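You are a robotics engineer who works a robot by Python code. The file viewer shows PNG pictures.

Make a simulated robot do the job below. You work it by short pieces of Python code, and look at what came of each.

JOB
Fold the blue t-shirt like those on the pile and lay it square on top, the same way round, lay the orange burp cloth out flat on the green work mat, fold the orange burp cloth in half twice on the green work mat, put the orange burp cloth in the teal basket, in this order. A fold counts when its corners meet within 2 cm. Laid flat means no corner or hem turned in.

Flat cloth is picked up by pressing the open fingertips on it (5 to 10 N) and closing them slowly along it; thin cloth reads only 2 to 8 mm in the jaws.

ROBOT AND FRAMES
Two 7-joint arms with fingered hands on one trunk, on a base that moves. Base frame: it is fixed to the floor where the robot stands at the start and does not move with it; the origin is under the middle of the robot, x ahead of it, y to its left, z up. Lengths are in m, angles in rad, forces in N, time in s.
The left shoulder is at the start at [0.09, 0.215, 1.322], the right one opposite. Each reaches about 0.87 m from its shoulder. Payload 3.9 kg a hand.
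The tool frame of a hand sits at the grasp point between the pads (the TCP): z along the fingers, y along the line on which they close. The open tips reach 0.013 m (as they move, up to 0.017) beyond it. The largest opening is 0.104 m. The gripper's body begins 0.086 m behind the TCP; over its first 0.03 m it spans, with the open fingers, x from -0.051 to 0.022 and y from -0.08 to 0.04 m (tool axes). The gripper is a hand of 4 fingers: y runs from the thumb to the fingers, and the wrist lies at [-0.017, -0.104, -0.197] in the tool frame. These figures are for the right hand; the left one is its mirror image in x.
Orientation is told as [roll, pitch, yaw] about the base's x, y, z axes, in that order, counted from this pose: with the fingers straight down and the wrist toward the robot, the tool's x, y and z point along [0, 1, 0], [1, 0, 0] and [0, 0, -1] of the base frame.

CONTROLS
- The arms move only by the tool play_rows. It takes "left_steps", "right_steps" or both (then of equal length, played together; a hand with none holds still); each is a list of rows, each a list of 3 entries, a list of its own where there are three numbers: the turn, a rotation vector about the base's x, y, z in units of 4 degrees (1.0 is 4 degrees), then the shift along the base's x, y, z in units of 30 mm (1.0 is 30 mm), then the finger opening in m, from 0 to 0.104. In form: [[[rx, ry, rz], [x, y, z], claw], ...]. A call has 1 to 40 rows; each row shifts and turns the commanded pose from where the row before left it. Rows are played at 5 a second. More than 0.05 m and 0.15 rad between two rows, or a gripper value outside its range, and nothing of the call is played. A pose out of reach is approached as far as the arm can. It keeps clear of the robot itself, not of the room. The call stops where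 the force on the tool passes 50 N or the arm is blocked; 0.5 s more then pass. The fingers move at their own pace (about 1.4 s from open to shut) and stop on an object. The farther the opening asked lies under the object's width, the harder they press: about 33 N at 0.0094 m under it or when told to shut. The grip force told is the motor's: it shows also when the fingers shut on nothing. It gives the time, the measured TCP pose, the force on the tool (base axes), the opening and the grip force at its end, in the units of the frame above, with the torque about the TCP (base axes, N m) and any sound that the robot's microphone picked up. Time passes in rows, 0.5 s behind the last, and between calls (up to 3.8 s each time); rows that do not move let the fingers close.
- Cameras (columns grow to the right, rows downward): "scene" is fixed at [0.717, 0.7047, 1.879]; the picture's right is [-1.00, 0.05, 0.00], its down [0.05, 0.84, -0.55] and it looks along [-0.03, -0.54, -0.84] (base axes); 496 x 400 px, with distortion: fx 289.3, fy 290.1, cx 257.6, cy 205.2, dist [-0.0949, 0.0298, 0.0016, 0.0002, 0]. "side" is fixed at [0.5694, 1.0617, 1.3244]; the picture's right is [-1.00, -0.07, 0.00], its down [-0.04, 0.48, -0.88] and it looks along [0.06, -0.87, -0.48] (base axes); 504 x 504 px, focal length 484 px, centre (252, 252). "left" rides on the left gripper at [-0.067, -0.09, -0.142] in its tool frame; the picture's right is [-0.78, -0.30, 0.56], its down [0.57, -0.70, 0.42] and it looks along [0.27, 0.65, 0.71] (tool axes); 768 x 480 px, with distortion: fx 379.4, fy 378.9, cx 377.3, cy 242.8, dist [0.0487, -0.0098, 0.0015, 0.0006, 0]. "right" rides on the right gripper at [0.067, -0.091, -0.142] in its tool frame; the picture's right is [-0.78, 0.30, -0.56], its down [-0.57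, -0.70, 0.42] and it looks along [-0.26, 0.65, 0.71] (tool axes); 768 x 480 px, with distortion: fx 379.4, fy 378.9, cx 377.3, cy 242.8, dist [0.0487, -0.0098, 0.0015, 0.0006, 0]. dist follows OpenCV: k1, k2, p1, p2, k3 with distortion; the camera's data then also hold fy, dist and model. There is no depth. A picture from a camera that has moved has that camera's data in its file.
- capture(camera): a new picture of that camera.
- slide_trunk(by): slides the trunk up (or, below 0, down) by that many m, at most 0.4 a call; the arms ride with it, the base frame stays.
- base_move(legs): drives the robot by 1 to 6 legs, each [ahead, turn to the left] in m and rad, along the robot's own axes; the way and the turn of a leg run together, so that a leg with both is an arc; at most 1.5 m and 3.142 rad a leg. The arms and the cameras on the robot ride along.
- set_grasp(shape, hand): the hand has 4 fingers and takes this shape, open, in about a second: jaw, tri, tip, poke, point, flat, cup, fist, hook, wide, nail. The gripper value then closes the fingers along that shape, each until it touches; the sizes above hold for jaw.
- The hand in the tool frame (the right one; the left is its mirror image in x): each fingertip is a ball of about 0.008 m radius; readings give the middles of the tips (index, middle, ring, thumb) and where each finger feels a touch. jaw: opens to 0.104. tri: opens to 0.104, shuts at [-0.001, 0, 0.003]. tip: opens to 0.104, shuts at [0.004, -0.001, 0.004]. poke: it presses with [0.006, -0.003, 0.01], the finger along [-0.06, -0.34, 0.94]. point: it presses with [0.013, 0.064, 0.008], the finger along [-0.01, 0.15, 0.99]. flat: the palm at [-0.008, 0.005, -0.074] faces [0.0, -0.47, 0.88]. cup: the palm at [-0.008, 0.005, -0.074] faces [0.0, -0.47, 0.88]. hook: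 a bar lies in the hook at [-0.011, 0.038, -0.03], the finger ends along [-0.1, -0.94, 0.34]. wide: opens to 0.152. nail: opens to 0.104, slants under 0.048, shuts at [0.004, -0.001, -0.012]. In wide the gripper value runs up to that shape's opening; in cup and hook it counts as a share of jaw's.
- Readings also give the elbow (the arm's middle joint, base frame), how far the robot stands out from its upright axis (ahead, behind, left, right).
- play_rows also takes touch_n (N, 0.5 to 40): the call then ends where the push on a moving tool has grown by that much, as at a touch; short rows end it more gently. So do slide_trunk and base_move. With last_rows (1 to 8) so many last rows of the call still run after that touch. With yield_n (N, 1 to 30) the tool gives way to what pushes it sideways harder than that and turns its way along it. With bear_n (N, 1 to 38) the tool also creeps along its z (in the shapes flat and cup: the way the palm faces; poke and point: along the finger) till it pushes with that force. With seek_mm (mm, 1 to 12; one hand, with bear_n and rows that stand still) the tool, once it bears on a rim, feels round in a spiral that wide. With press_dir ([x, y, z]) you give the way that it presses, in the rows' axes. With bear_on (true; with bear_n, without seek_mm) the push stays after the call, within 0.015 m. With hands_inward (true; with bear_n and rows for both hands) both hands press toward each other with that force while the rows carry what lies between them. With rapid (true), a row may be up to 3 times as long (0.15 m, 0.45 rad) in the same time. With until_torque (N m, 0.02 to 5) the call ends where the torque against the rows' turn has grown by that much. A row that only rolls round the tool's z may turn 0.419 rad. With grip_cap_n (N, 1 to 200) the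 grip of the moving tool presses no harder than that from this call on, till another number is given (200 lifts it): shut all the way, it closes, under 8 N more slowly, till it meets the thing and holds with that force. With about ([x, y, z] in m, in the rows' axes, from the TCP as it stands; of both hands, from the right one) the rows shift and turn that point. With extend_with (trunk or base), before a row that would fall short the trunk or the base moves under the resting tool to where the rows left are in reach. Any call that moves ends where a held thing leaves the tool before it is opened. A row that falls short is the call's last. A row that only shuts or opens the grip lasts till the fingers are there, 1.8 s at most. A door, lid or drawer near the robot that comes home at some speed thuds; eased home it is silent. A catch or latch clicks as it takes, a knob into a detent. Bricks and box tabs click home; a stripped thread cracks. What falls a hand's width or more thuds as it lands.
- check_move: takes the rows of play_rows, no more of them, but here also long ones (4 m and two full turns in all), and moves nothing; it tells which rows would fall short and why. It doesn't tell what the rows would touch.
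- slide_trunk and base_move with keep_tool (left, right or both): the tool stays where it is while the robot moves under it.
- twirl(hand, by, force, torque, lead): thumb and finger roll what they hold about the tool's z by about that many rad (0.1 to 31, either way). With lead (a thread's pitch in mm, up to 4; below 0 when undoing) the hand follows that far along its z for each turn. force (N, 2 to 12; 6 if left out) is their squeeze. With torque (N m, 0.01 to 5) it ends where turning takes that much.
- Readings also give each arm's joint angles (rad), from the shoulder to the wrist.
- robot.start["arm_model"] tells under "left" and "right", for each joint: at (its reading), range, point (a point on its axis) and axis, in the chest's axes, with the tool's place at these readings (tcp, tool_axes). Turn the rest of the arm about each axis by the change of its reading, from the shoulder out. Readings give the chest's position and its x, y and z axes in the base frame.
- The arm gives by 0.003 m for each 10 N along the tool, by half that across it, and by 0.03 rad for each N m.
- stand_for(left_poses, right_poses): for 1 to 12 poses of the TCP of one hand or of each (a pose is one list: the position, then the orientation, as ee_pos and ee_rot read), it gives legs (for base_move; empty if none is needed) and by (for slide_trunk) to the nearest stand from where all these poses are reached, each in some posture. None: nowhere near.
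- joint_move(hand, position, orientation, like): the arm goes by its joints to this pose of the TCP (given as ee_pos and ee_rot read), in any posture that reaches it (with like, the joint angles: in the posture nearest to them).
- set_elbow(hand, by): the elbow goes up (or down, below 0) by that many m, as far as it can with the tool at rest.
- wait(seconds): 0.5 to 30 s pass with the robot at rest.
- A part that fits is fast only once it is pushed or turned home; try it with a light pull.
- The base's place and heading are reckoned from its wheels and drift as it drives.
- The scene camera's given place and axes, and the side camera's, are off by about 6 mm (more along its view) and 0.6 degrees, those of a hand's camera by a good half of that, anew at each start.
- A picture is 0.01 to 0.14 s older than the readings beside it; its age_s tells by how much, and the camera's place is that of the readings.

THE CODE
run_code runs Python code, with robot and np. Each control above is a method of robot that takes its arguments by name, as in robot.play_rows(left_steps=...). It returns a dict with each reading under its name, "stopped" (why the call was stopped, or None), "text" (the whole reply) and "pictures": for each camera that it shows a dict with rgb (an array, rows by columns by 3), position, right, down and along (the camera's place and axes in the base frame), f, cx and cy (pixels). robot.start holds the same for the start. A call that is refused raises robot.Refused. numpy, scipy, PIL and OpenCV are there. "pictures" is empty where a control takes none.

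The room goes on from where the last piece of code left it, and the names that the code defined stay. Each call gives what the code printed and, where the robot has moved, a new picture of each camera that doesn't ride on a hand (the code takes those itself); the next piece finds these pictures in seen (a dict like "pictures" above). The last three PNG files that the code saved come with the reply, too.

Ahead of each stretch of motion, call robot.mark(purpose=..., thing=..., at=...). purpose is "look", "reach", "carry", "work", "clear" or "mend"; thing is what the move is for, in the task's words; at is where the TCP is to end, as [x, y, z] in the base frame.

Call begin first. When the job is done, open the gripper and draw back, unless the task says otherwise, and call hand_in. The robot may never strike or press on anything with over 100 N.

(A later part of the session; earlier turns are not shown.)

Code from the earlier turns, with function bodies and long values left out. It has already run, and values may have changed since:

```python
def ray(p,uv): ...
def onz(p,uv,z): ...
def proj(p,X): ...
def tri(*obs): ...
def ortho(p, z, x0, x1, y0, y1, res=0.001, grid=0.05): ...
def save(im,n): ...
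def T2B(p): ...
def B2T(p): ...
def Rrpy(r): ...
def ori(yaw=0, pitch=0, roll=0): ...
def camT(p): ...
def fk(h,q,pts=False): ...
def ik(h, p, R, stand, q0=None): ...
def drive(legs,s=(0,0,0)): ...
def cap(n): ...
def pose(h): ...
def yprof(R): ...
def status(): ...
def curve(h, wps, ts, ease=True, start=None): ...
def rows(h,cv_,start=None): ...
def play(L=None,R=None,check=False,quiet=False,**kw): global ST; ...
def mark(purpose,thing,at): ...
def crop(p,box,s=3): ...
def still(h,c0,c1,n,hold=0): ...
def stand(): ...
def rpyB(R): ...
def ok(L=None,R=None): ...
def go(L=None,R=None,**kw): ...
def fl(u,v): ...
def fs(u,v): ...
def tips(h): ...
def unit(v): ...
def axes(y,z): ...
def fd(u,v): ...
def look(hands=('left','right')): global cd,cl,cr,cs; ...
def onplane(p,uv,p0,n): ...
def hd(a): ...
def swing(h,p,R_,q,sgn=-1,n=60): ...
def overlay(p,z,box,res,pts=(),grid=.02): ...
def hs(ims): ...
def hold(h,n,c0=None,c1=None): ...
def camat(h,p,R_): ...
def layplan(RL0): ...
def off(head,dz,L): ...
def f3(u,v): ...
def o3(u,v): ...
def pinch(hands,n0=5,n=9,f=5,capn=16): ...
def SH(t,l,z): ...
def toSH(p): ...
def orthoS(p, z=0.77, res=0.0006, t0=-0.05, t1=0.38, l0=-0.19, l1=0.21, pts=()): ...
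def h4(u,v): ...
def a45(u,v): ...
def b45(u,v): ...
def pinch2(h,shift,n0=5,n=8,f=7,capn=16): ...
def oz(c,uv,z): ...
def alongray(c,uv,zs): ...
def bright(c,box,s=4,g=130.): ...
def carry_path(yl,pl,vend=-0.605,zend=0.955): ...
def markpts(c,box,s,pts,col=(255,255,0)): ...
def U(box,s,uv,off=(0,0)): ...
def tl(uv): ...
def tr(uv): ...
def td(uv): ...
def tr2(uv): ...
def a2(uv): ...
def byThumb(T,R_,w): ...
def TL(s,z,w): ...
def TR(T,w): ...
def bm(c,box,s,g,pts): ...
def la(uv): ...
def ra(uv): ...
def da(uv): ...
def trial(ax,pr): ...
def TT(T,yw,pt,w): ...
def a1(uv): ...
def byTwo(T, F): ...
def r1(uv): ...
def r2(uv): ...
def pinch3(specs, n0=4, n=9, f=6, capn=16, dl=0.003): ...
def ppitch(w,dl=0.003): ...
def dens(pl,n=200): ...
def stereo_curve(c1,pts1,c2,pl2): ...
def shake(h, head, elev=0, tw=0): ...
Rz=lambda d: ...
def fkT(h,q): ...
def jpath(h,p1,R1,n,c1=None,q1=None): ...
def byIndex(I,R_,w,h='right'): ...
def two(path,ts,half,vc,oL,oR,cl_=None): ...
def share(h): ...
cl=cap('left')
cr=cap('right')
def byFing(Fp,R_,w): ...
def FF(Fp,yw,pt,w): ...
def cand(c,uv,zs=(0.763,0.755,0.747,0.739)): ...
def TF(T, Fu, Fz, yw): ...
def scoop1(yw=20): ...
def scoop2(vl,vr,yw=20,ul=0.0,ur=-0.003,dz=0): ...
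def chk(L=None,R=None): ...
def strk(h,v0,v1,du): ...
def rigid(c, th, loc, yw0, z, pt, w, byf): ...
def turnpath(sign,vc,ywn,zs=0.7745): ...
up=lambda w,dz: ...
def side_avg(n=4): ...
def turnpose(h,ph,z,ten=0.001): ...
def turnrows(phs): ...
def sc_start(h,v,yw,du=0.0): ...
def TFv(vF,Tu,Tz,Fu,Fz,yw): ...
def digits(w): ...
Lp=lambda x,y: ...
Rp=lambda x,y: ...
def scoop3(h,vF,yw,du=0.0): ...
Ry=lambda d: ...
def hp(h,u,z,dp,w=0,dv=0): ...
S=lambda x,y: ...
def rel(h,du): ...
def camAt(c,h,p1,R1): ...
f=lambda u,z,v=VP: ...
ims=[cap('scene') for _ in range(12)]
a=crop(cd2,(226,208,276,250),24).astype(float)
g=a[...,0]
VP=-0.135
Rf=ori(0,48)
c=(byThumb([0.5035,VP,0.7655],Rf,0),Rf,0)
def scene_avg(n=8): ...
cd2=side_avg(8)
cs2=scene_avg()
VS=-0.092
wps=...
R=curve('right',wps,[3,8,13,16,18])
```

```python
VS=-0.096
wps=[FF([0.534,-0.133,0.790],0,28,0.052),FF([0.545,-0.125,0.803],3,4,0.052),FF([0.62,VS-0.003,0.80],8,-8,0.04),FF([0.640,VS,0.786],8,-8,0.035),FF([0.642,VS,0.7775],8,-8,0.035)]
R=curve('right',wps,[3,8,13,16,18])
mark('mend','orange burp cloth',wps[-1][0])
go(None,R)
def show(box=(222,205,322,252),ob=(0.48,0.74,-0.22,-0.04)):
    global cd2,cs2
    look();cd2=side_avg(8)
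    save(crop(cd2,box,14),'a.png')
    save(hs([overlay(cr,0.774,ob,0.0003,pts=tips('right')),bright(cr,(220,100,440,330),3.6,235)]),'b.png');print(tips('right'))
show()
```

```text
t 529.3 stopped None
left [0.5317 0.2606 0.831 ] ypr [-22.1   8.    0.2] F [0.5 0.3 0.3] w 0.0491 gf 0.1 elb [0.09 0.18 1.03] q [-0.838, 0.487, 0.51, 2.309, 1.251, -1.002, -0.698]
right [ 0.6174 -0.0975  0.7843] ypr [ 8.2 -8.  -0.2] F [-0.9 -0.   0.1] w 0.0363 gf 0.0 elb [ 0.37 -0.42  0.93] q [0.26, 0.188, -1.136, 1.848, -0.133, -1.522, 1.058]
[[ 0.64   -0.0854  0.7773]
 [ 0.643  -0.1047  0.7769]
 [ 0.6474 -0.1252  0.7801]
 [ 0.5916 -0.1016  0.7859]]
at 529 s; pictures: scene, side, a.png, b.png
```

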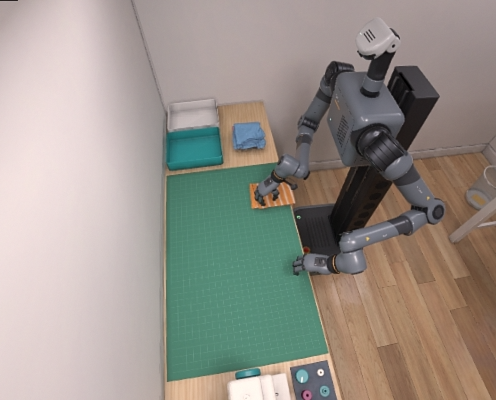

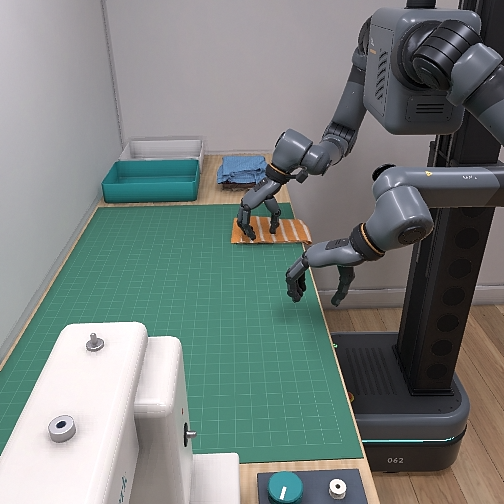

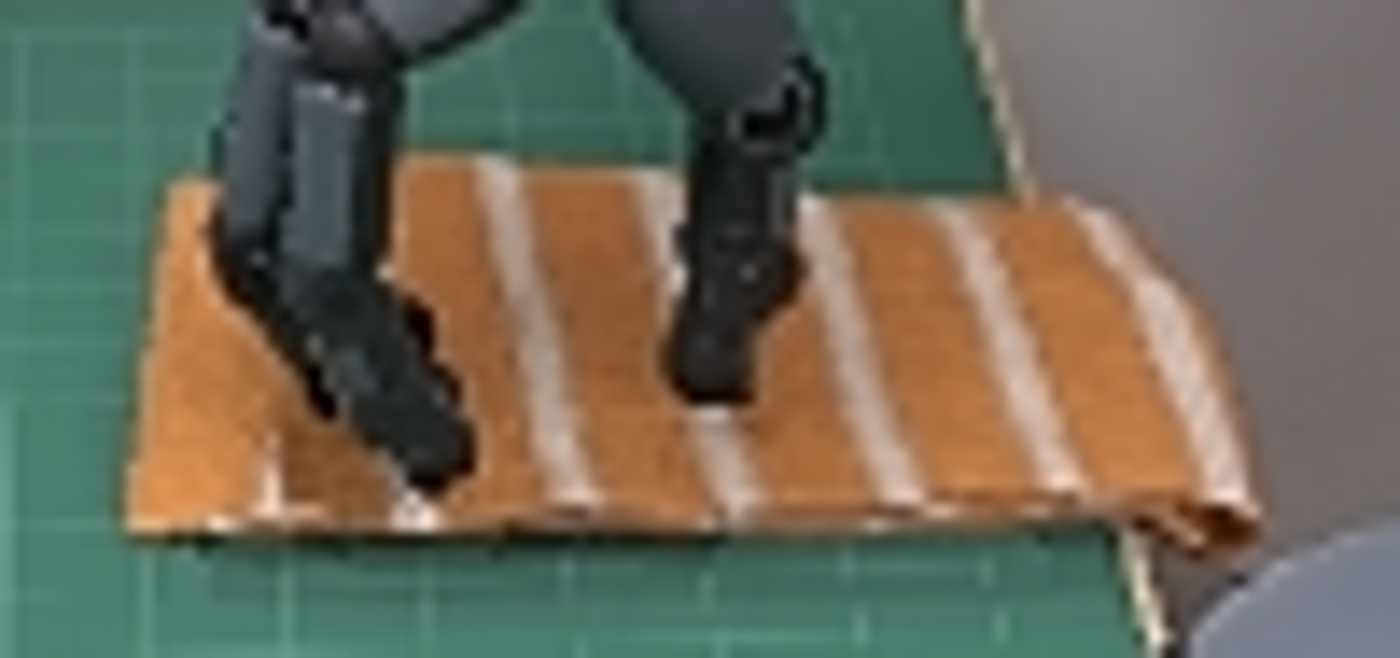

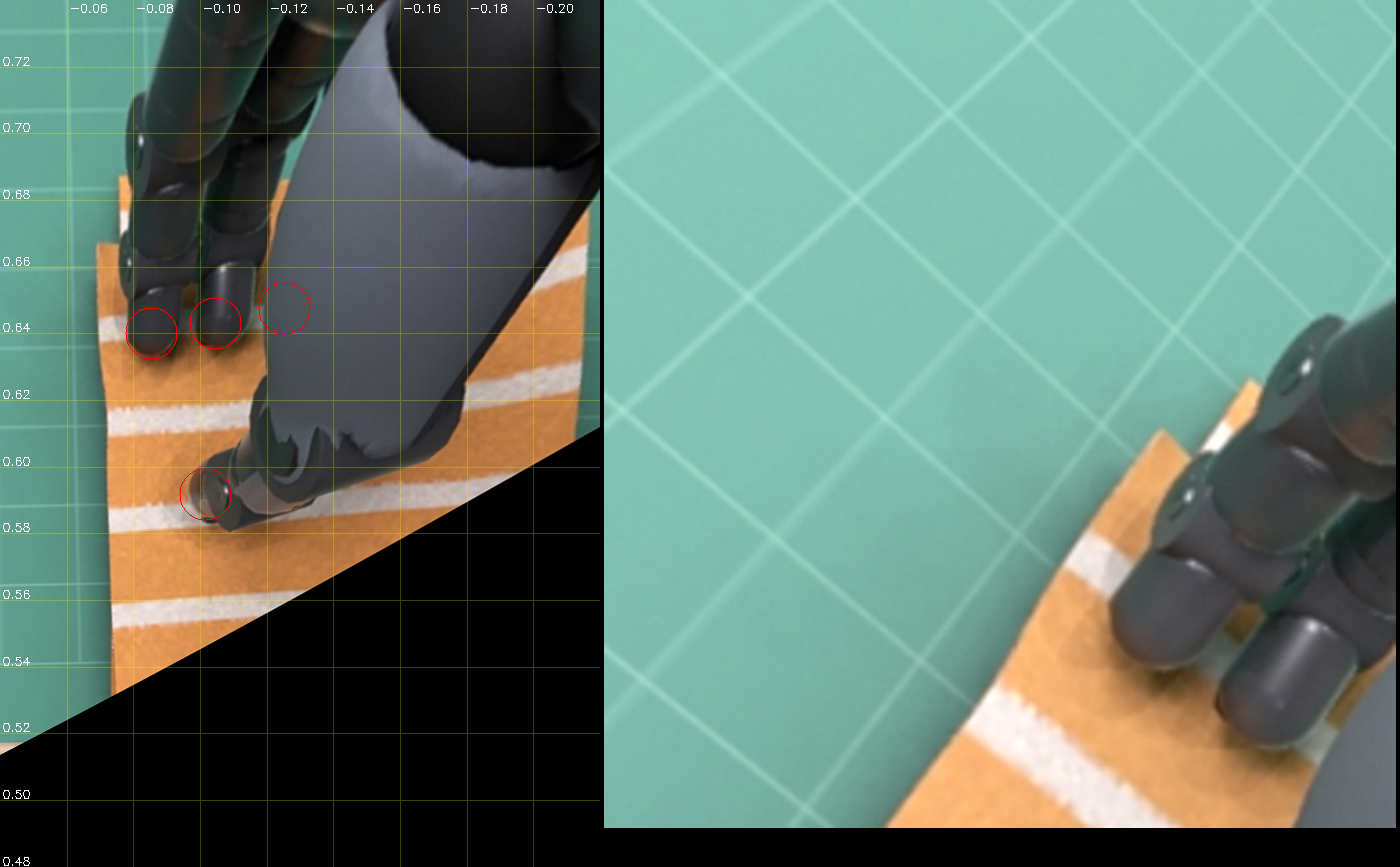

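```python
R=curve('right',[FF([0.642,VS,0.7763],8,-8,0.035),FF([0.654,VS-0.003,0.7763],8,-8,0.035)],[1,5])
go(None,R)
show()
```

```text
t 530.8 stopped None
left [0.5315 0.2607 0.8312] ypr [-22.1   8.    0.2] F [ 0.4 -0.1  0.3] w 0.0491 gf 0.0 elb [0.09 0.18 1.03] q [-0.838, 0.487, 0.51, 2.307, 1.251, -1.002, -0.7]
right [ 0.6292 -0.1034  0.783 ] ypr [ 7.7 -8.  -0.1] F [ 0.6 -0.1  0. ] w 0.0363 gf 0.1 elb [ 0.39 -0.43  0.94] q [0.326, 0.236, -1.154, 1.847, -0.068, -1.511, 1.11]
[[ 0.6519 -0.0915  0.7761]
 [ 0.6547 -0.1108  0.7756]
 [ 0.659  -0.1314  0.7787]
 [ 0.6034 -0.1073  0.7846]]
at 531 s; pictures: scene, side, a.png, b.png
```

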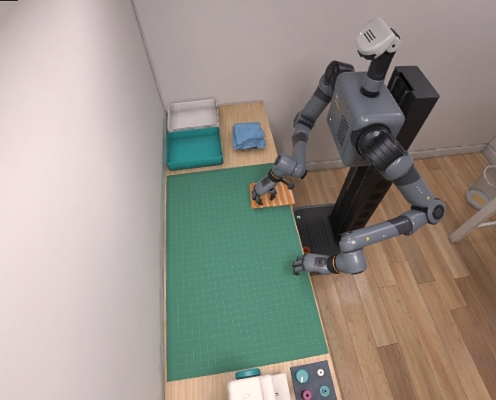

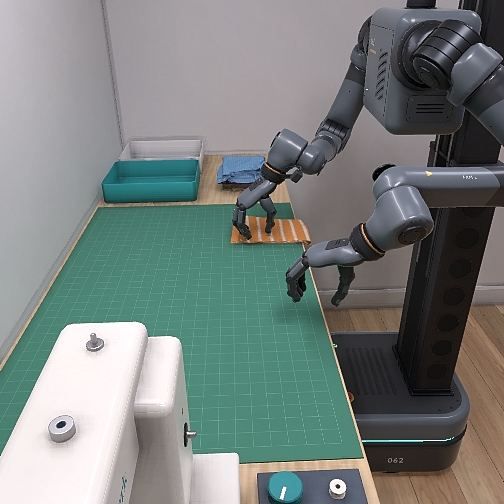

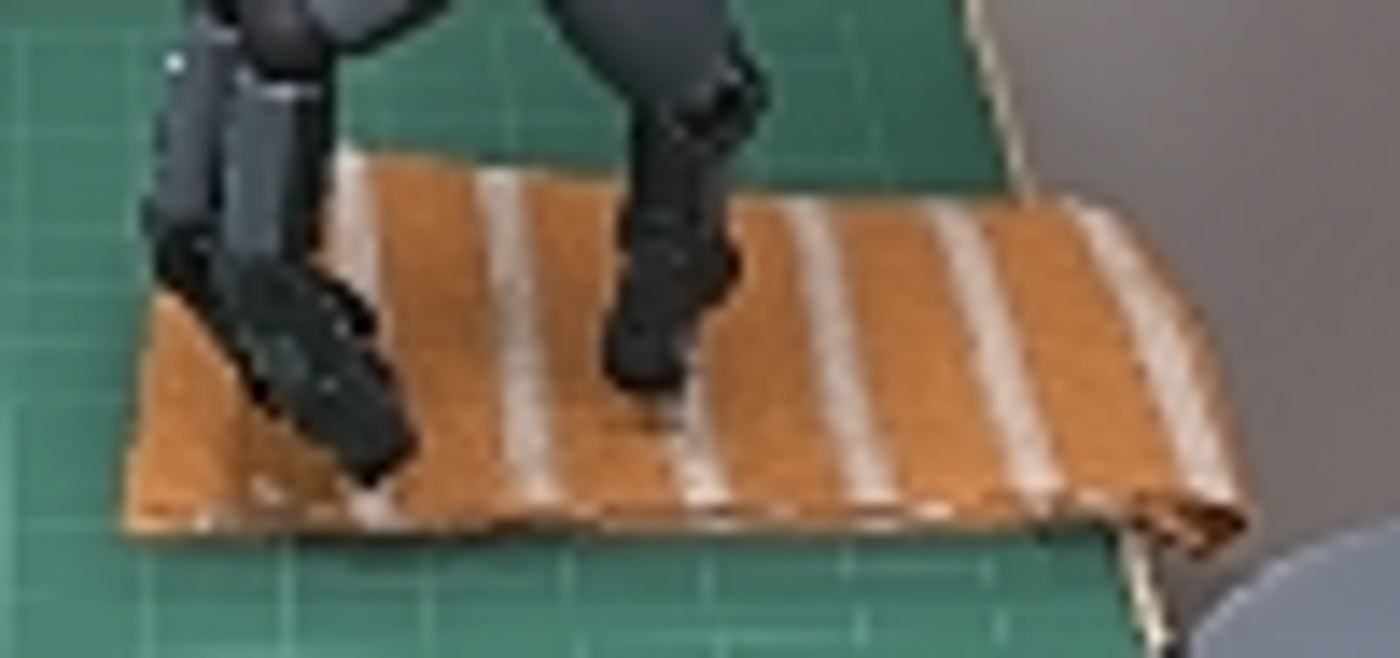

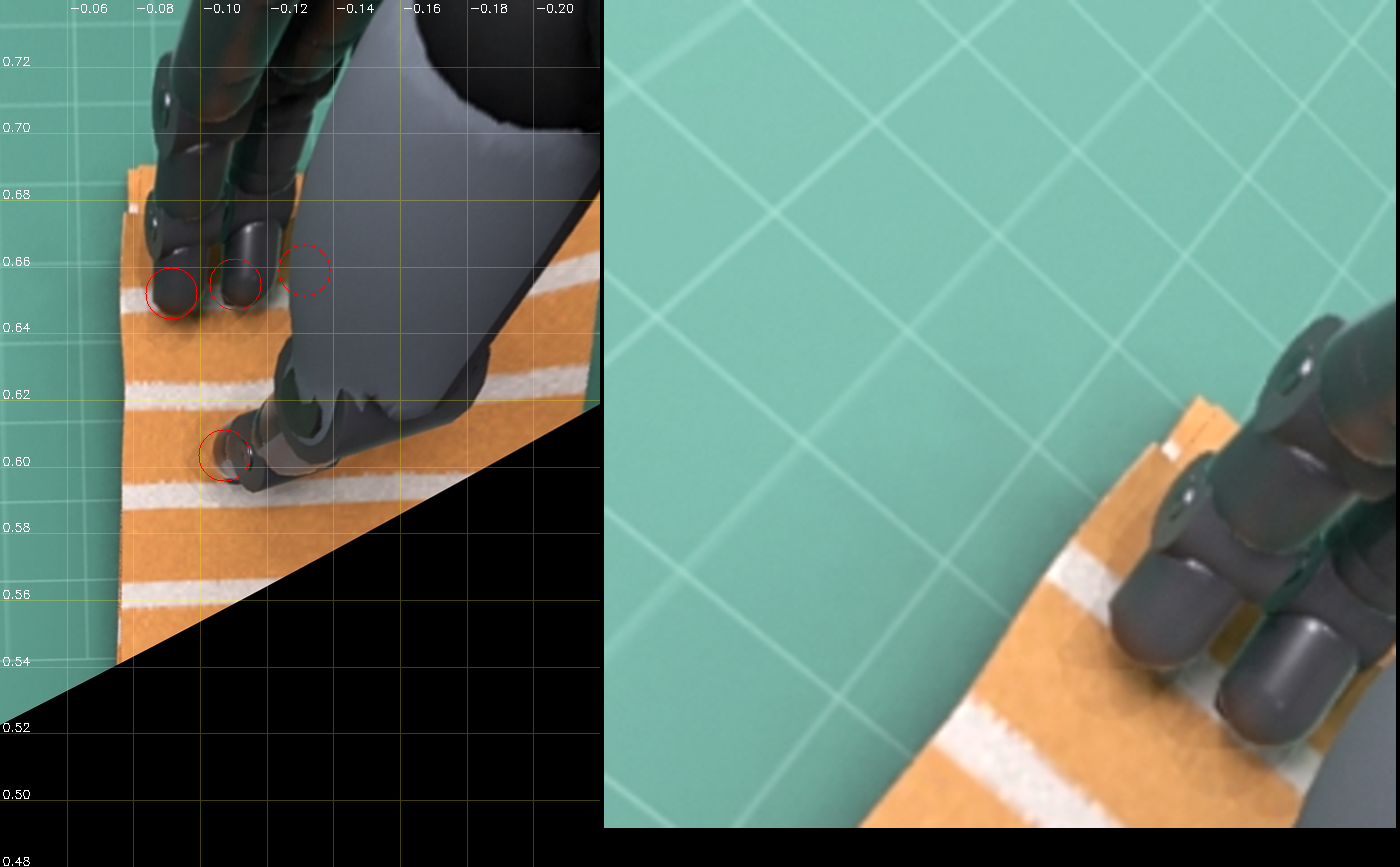

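```python
R=curve('right',[FF([0.668,VS-0.0035,0.7763],8,-8,0.035)],[5])
go(None,R)
show()
```

```text
t 532.0 stopped None
left [0.5317 0.2606 0.8311] ypr [-22.1   8.    0.2] F [ 0.6 -0.1  0. ] w 0.0491 gf 0.0 elb [0.09 0.18 1.04] q [-0.836, 0.485, 0.51, 2.307, 1.251, -1.002, -0.7]
right [ 0.6445 -0.1045  0.7841] ypr [ 8.2 -8.  -0.2] F [-0.8  0.2 -0.1] w 0.0363 gf 0.1 elb [ 0.4  -0.43  0.94] q [0.351, 0.227, -1.127, 1.812, -0.038, -1.491, 1.084]
[[ 0.6671 -0.0924  0.7771]
 [ 0.6701 -0.1116  0.7767]
 [ 0.6745 -0.1322  0.7799]
 [ 0.6187 -0.1086  0.7857]]
at 532 s; pictures: scene, side, a.png, b.png
```

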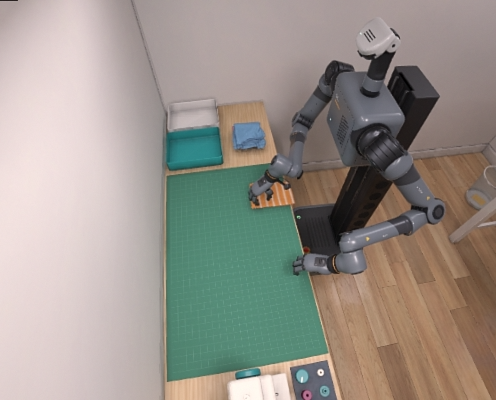

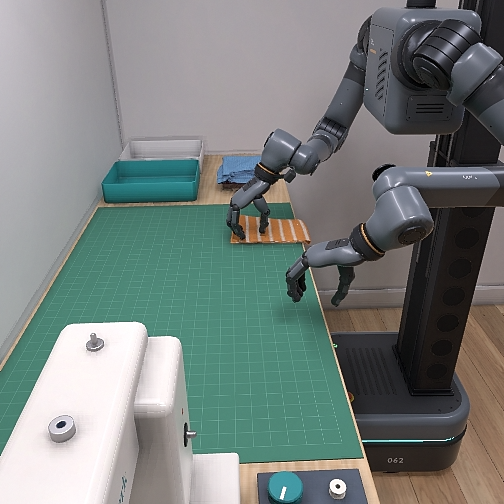

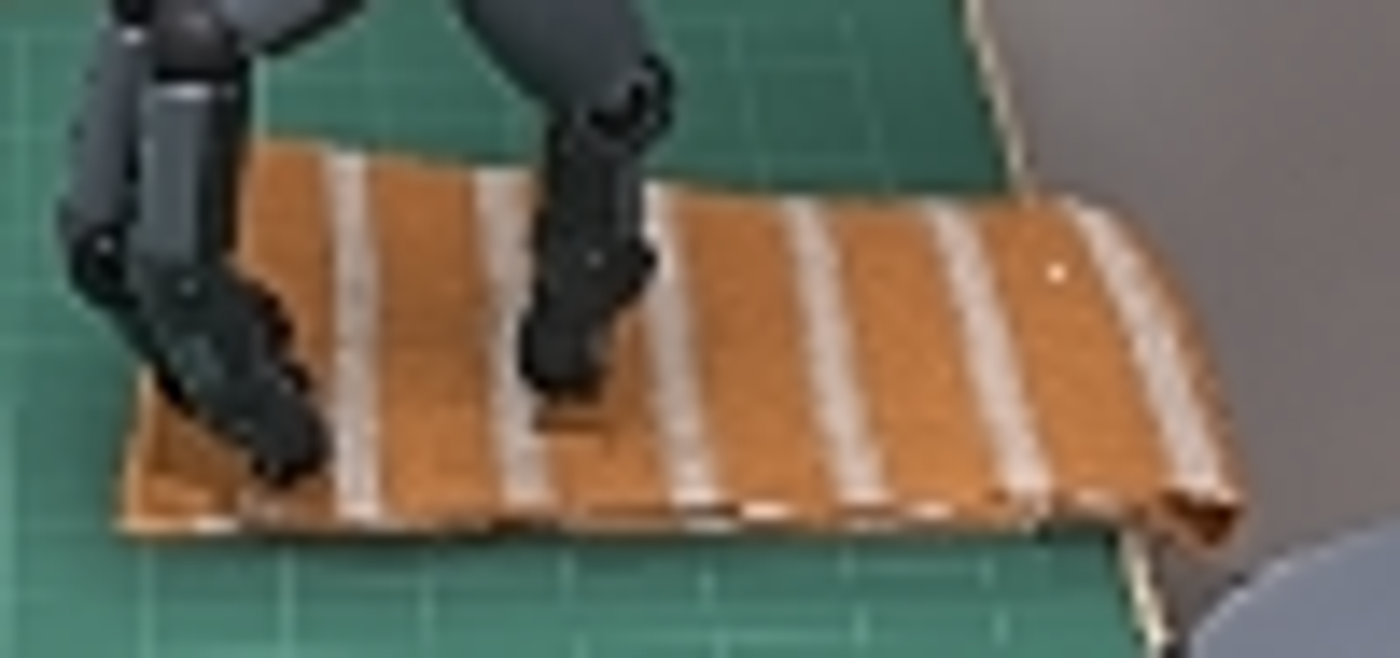

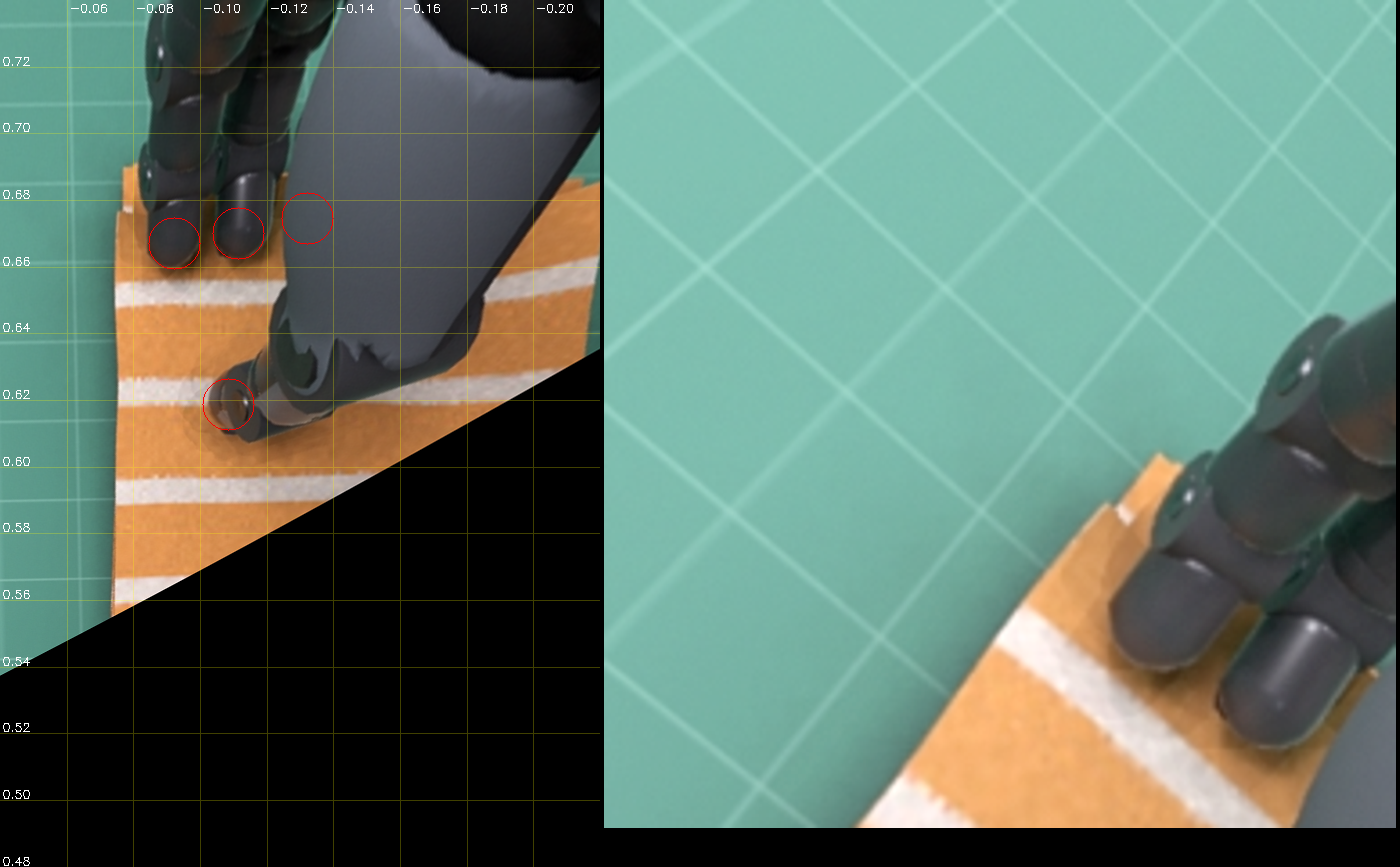

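```python
g=lambda u,z,v=-0.106:FF([u,v,z],8,-8,0.035)
R=curve('right',[g(0.664,0.787,-0.102),g(0.648,0.786),g(0.645,0.7750),g(0.645,0.7748),g(0.656,0.7748)],[2,4,6,7,11])
go(None,R)
show()
```

```text
t 534.7 stopped None
left [0.5316 0.2605 0.8311] ypr [-22.1   8.    0.2] F [ 0.2  0.7 -0.4] w 0.0491 gf 0.0 elb [0.09 0.18 1.04] q [-0.836, 0.485, 0.51, 2.307, 1.251, -1.002, -0.7]
right [ 0.6326 -0.1086  0.7829] ypr [ 8.  -7.8  0.2] F [-1.4 -0.1  1.1] w 0.035 gf 0.0 elb [ 0.39 -0.43  0.94] q [0.314, 0.243, -1.14, 1.85, -0.068, -1.496, 1.094]
[[ 0.6552 -0.0966  0.7761]
 [ 0.6581 -0.1158  0.7755]
 [ 0.6625 -0.1364  0.7785]
 [ 0.6067 -0.1126  0.7844]]
at 535 s; pictures: scene, side, a.png, b.png
```

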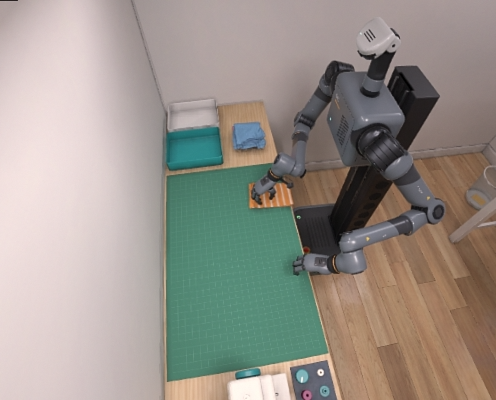

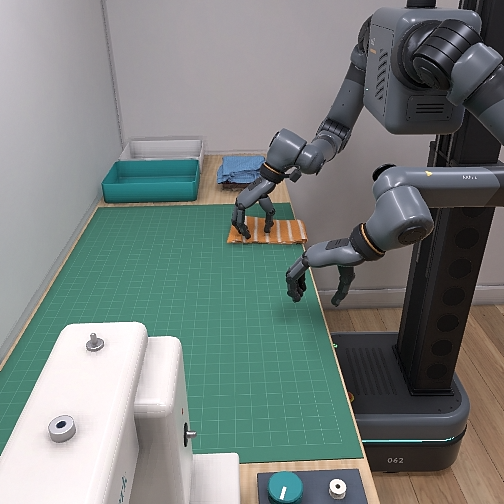

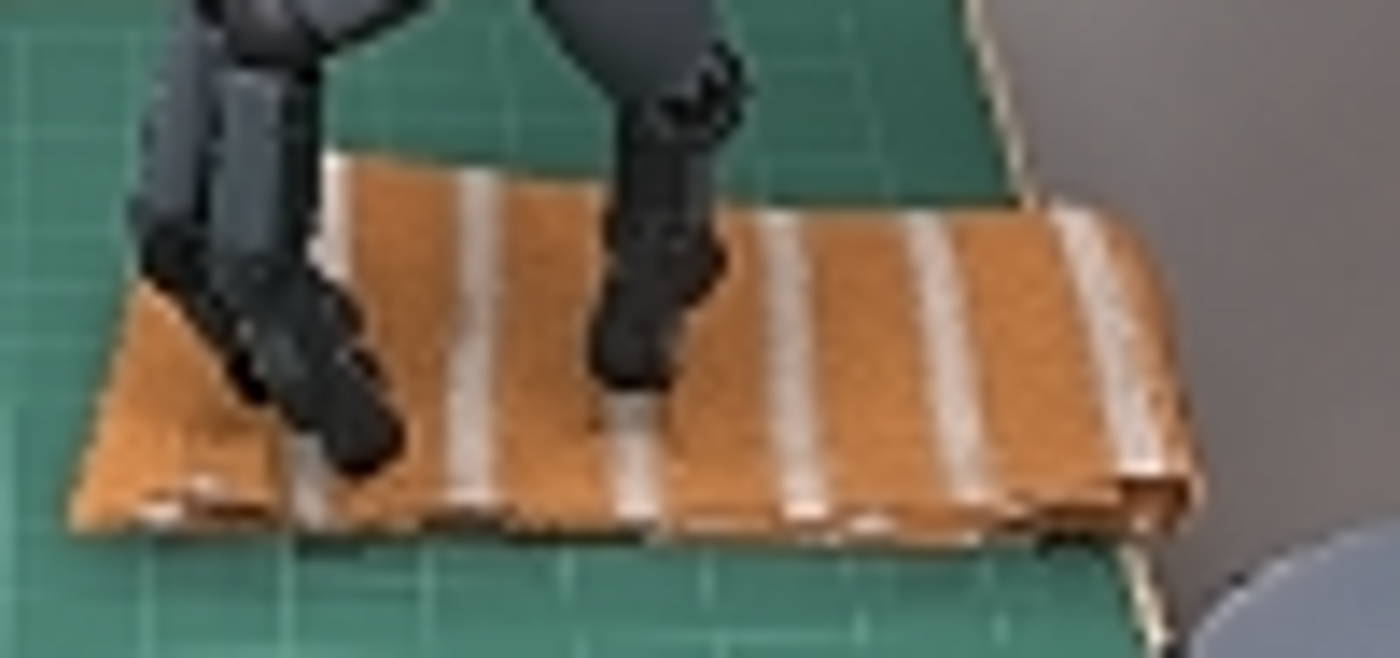

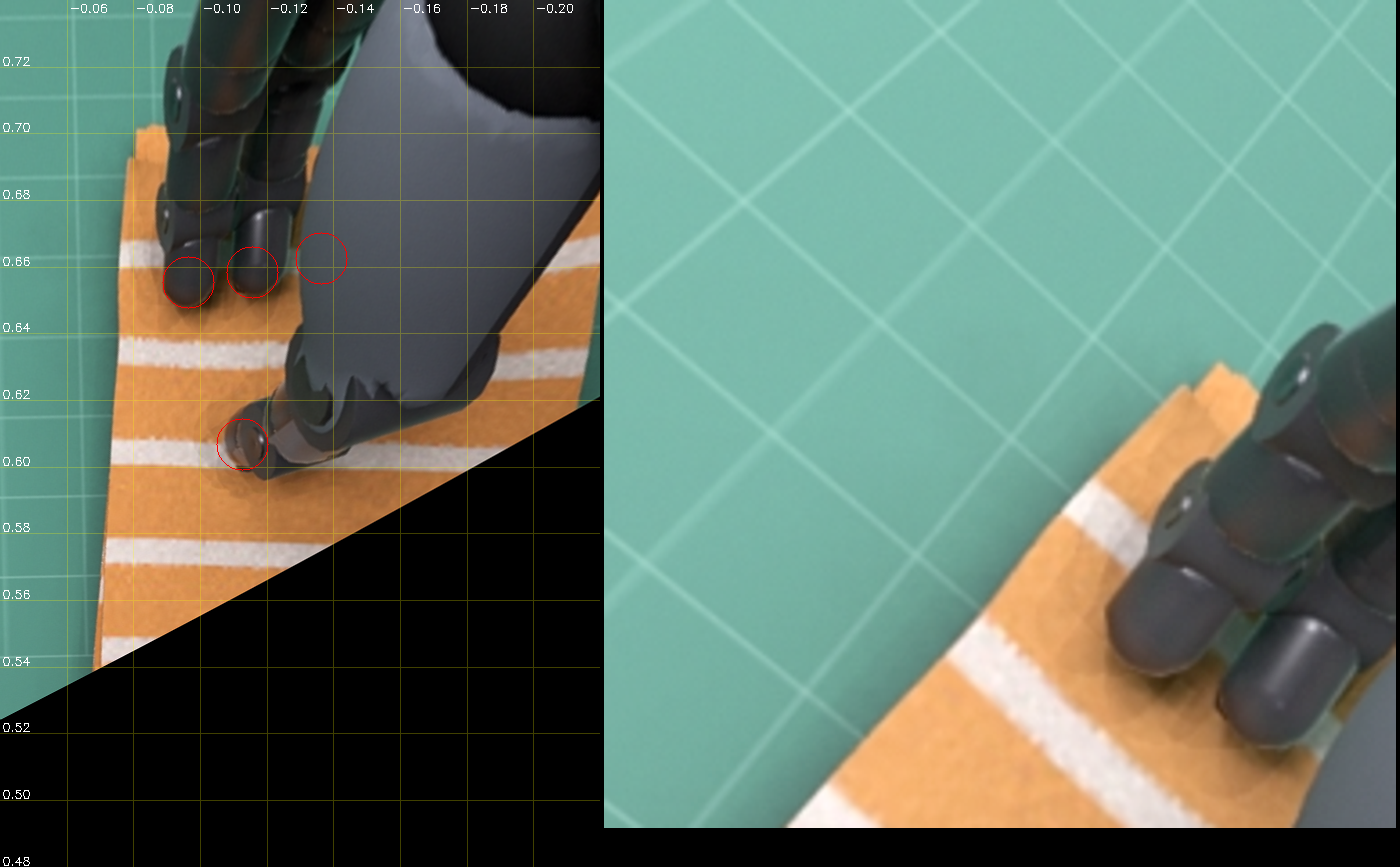

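```python
VP=-0.137;ZP=0.7735
A=FF([0.544,VP,ZP+0.001],0,0,0.05)
wps=[FF([0.652,-0.108,0.796],8,-8,0.04),FF([0.57,-0.132,0.805],2,-4,0.052),FF([0.545,VP,0.790],0,-1,0.052),A,FF([0.544,VP,ZP],0,2,0.05),FF([0.534,VP,ZP],0,35,0.049),TF([0.497,VP,0.732],0.526,ZP,0)]
R=curve('right',wps,[2,7,10,13,14,20,24])
for r in R: print(*[x.round(3) for x in digits(r)])
mark('mend','orange burp cloth',wps[-1][0])
go(None,R)
look();cd2=side_avg(8)
save(crop(cd2,(222,205,332,262),12),'a.png')
save(bright(cr,(200,160,520,420),3.6,210),'b.png');print(tips('right'))
```

```text
[ 0.604 -0.113  0.794] [ 0.656 -0.106  0.785]
[ 0.597 -0.116  0.806] [ 0.652 -0.108  0.796]
[ 0.585 -0.119  0.808] [ 0.642 -0.111  0.799]
[ 0.565 -0.123  0.81 ] [ 0.625 -0.117  0.801]
[ 0.541 -0.128  0.811] [ 0.604 -0.123  0.803]
[ 0.519 -0.132  0.812] [ 0.584 -0.128  0.804]
[ 0.502 -0.134  0.812] [ 0.57  -0.132  0.805]
[ 0.491 -0.136  0.808] [ 0.559 -0.134  0.803]
[ 0.481 -0.137  0.8  ] [ 0.549 -0.136  0.796]
[ 0.477 -0.137  0.793] [ 0.545 -0.137  0.79 ]
[ 0.477 -0.137  0.787] [ 0.545 -0.137  0.784]
[ 0.478 -0.137  0.781] [ 0.544 -0.137  0.778]
[ 0.478 -0.137  0.776] [ 0.544 -0.137  0.774]
[ 0.478 -0.137  0.773] [ 0.544 -0.137  0.774]
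[ 0.478 -0.137  0.768] [ 0.543 -0.137  0.773]
[ 0.477 -0.137  0.762] [ 0.542 -0.137  0.772]
[ 0.477 -0.137  0.755] [ 0.54  -0.137  0.772]
[ 0.477 -0.137  0.749] [ 0.538 -0.137  0.772]
[ 0.478 -0.137  0.743] [ 0.536 -0.137  0.772]
[ 0.48  -0.137  0.738] [ 0.534 -0.137  0.774]
[ 0.484 -0.137  0.735] [ 0.531 -0.137  0.774]
[ 0.49  -0.137  0.732] [ 0.529 -0.137  0.775]
[ 0.494 -0.137  0.731] [ 0.528 -0.137  0.774]
[ 0.497 -0.137  0.732] [ 0.526 -0.137  0.773]
t 540.0 stopped None
left [0.5316 0.2606 0.8311] ypr [-22.1   8.    0.3] F [ 0.1 -0.  -0.1] w 0.0491 gf 0.0 elb [0.1  0.19 1.04] q [-0.838, 0.487, 0.511, 2.309, 1.251, -1.002, -0.698]
right [ 0.5078 -0.136   0.7549] ypr [-0.3 56.7  0.3] F [-0.6  0.3  0.1] w 0.0326 gf 0.1 elb [ 0.32 -0.46  0.93] q [0.136, 0.33, -1.73, 1.372, -1.477, -1.702, 2.115]
[[ 0.5242 -0.1277  0.7732]
 [ 0.5262 -0.1465  0.7743]
 [ 0.5209 -0.1679  0.775 ]
 [ 0.4973 -0.1361  0.7343]]
at 540 s; pictures: scene, side, a.png, b.png
```

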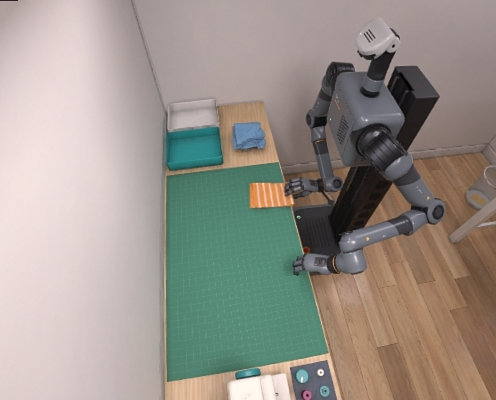

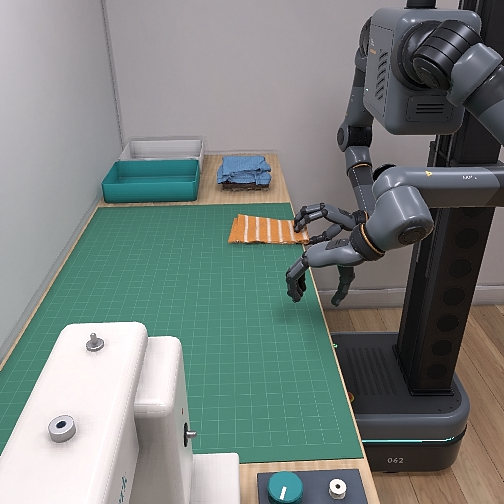

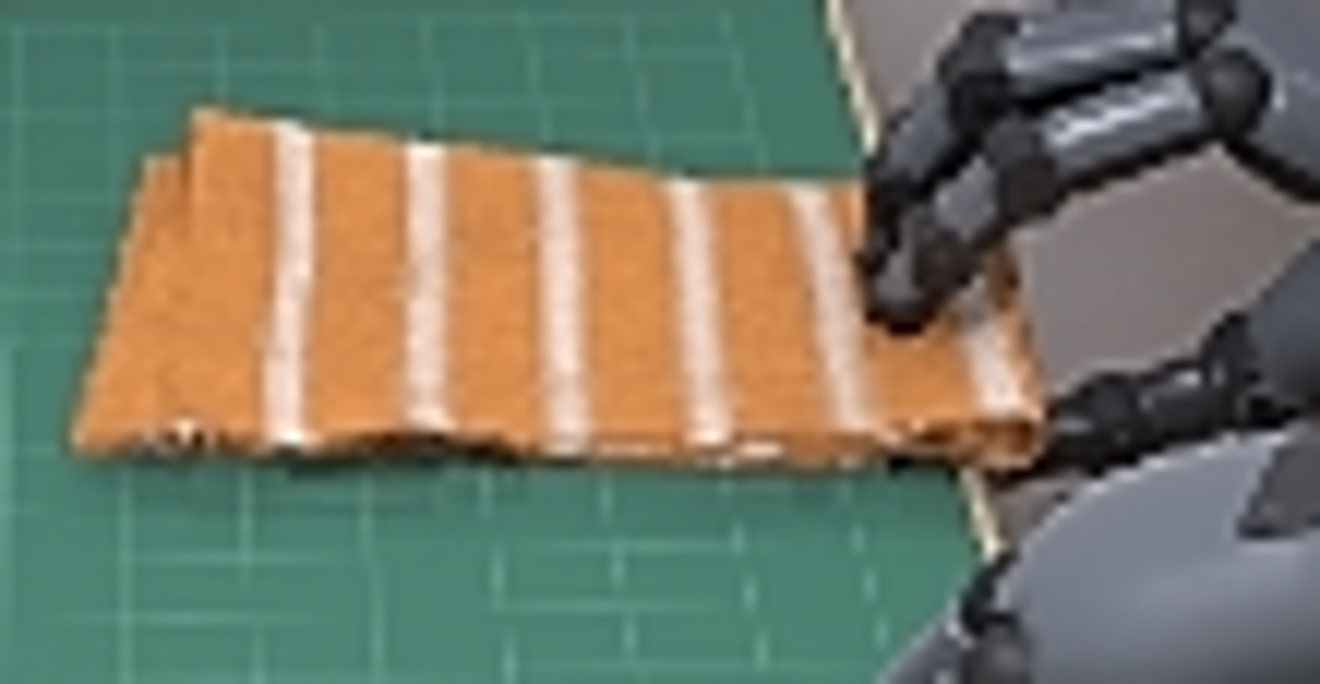

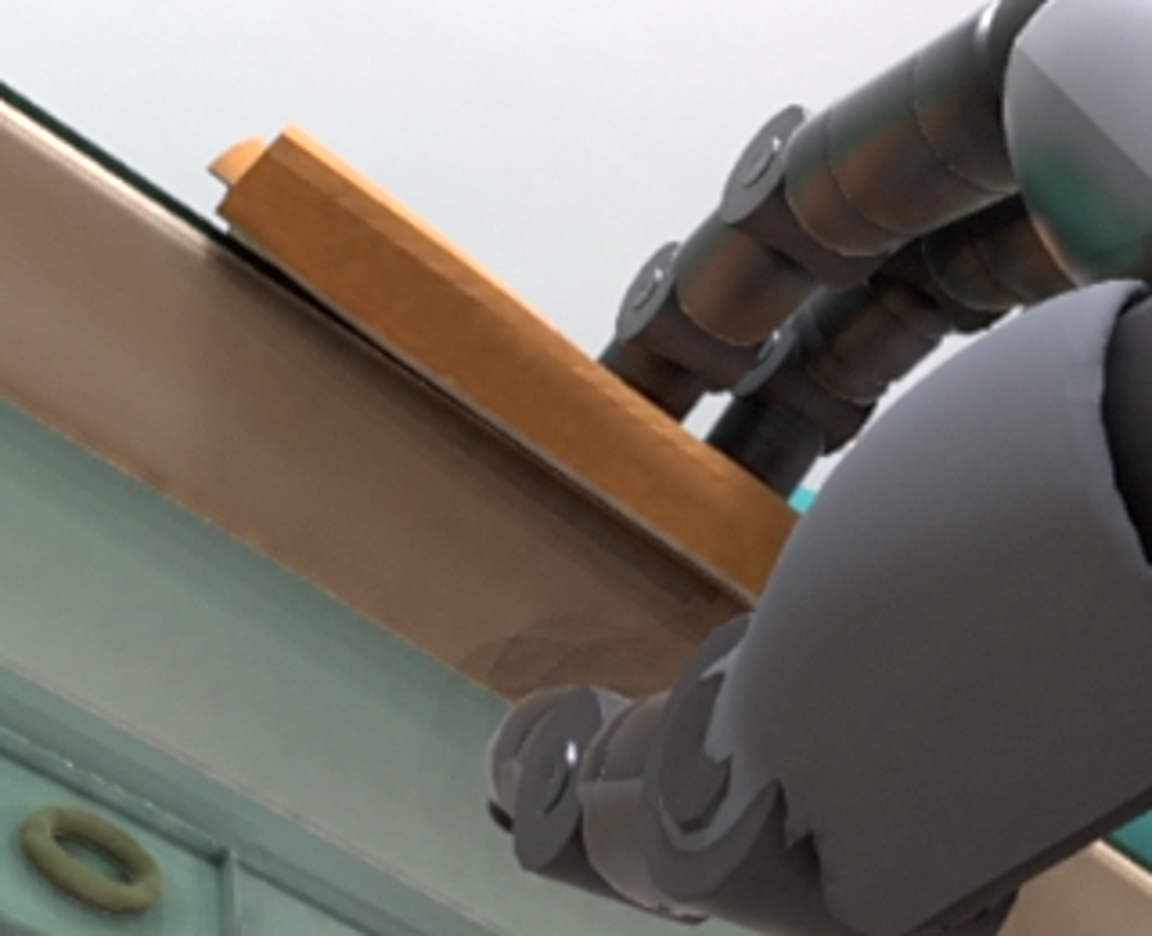

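```python
R=curve('right',[FF([0.528,VP,0.7765],0,54,0.034),FF([0.539,VP,0.7760],0,47,0.042),FF([0.5395,VP,0.7740],0,47,0.042)],[2,6,7])
go(None,R);print(tips('right'))
p,R_=pose('right');zf=(p+R_@np.array([0,0.029,0.004]))[2]
g=lambda u,w,pt=47:FF([u,VP,zf],0,pt,w)
R=curve('right',[g(0.5395,0.042),g(0.524,0.042)],[4,9])
go(None,R,bear_n=4,press_dir=[0,0,-1])
look();cd2=side_avg(8)
save(crop(cd2,(222,205,332,262),12),'a.png')
save(bright(cr,(200,160,520,420),3.6,210),'b.png');print(tips('right'))
```

```text
t 541.8 stopped None
left [0.5317 0.2606 0.831 ] ypr [-22.1   8.    0.2] F [ 0.3 -0.5  0.4] w 0.0491 gf 0.1 elb [0.1  0.19 1.04] q [-0.838, 0.487, 0.511, 2.309, 1.251, -1.002, -0.698]
right [ 0.5169 -0.1367  0.7546] ypr [ 0.2 47.3 -0. ] F [-0.3 -0.3  0.8] w 0.041 gf 0.0 elb [ 0.32 -0.47  0.93] q [0.131, 0.387, -1.691, 1.527, -1.358, -1.602, 2.019]
[[ 0.5403 -0.1277  0.7729]
 [ 0.5399 -0.1477  0.7732]
 [ 0.5363 -0.1686  0.776 ]
 [ 0.4991 -0.137   0.7312]]
t 544.1 stopped None
left [0.5317 0.2606 0.831 ] ypr [-22.1   8.    0.2] F [0.2 0.3 0.4] w 0.0491 gf 0.1 elb [0.1  0.19 1.04] q [-0.838, 0.487, 0.511, 2.309, 1.251, -1.002, -0.698]
right [ 0.5032 -0.1377  0.7531] ypr [-0.1 47.3  0.2] F [ 2.  -0.4  4.9] w 0.0424 gf 0.1 elb [ 0.31 -0.48  0.93] q [0.108, 0.386, -1.705, 1.524, -1.379, -1.618, 2.026]
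[[ 0.5266 -0.1288  0.7714]
 [ 0.5262 -0.1482  0.7718]
 [ 0.5226 -0.1697  0.7744]
 [ 0.4861 -0.1376  0.7294]]
at 544 s; pictures: scene, side, a.png, b.png
```

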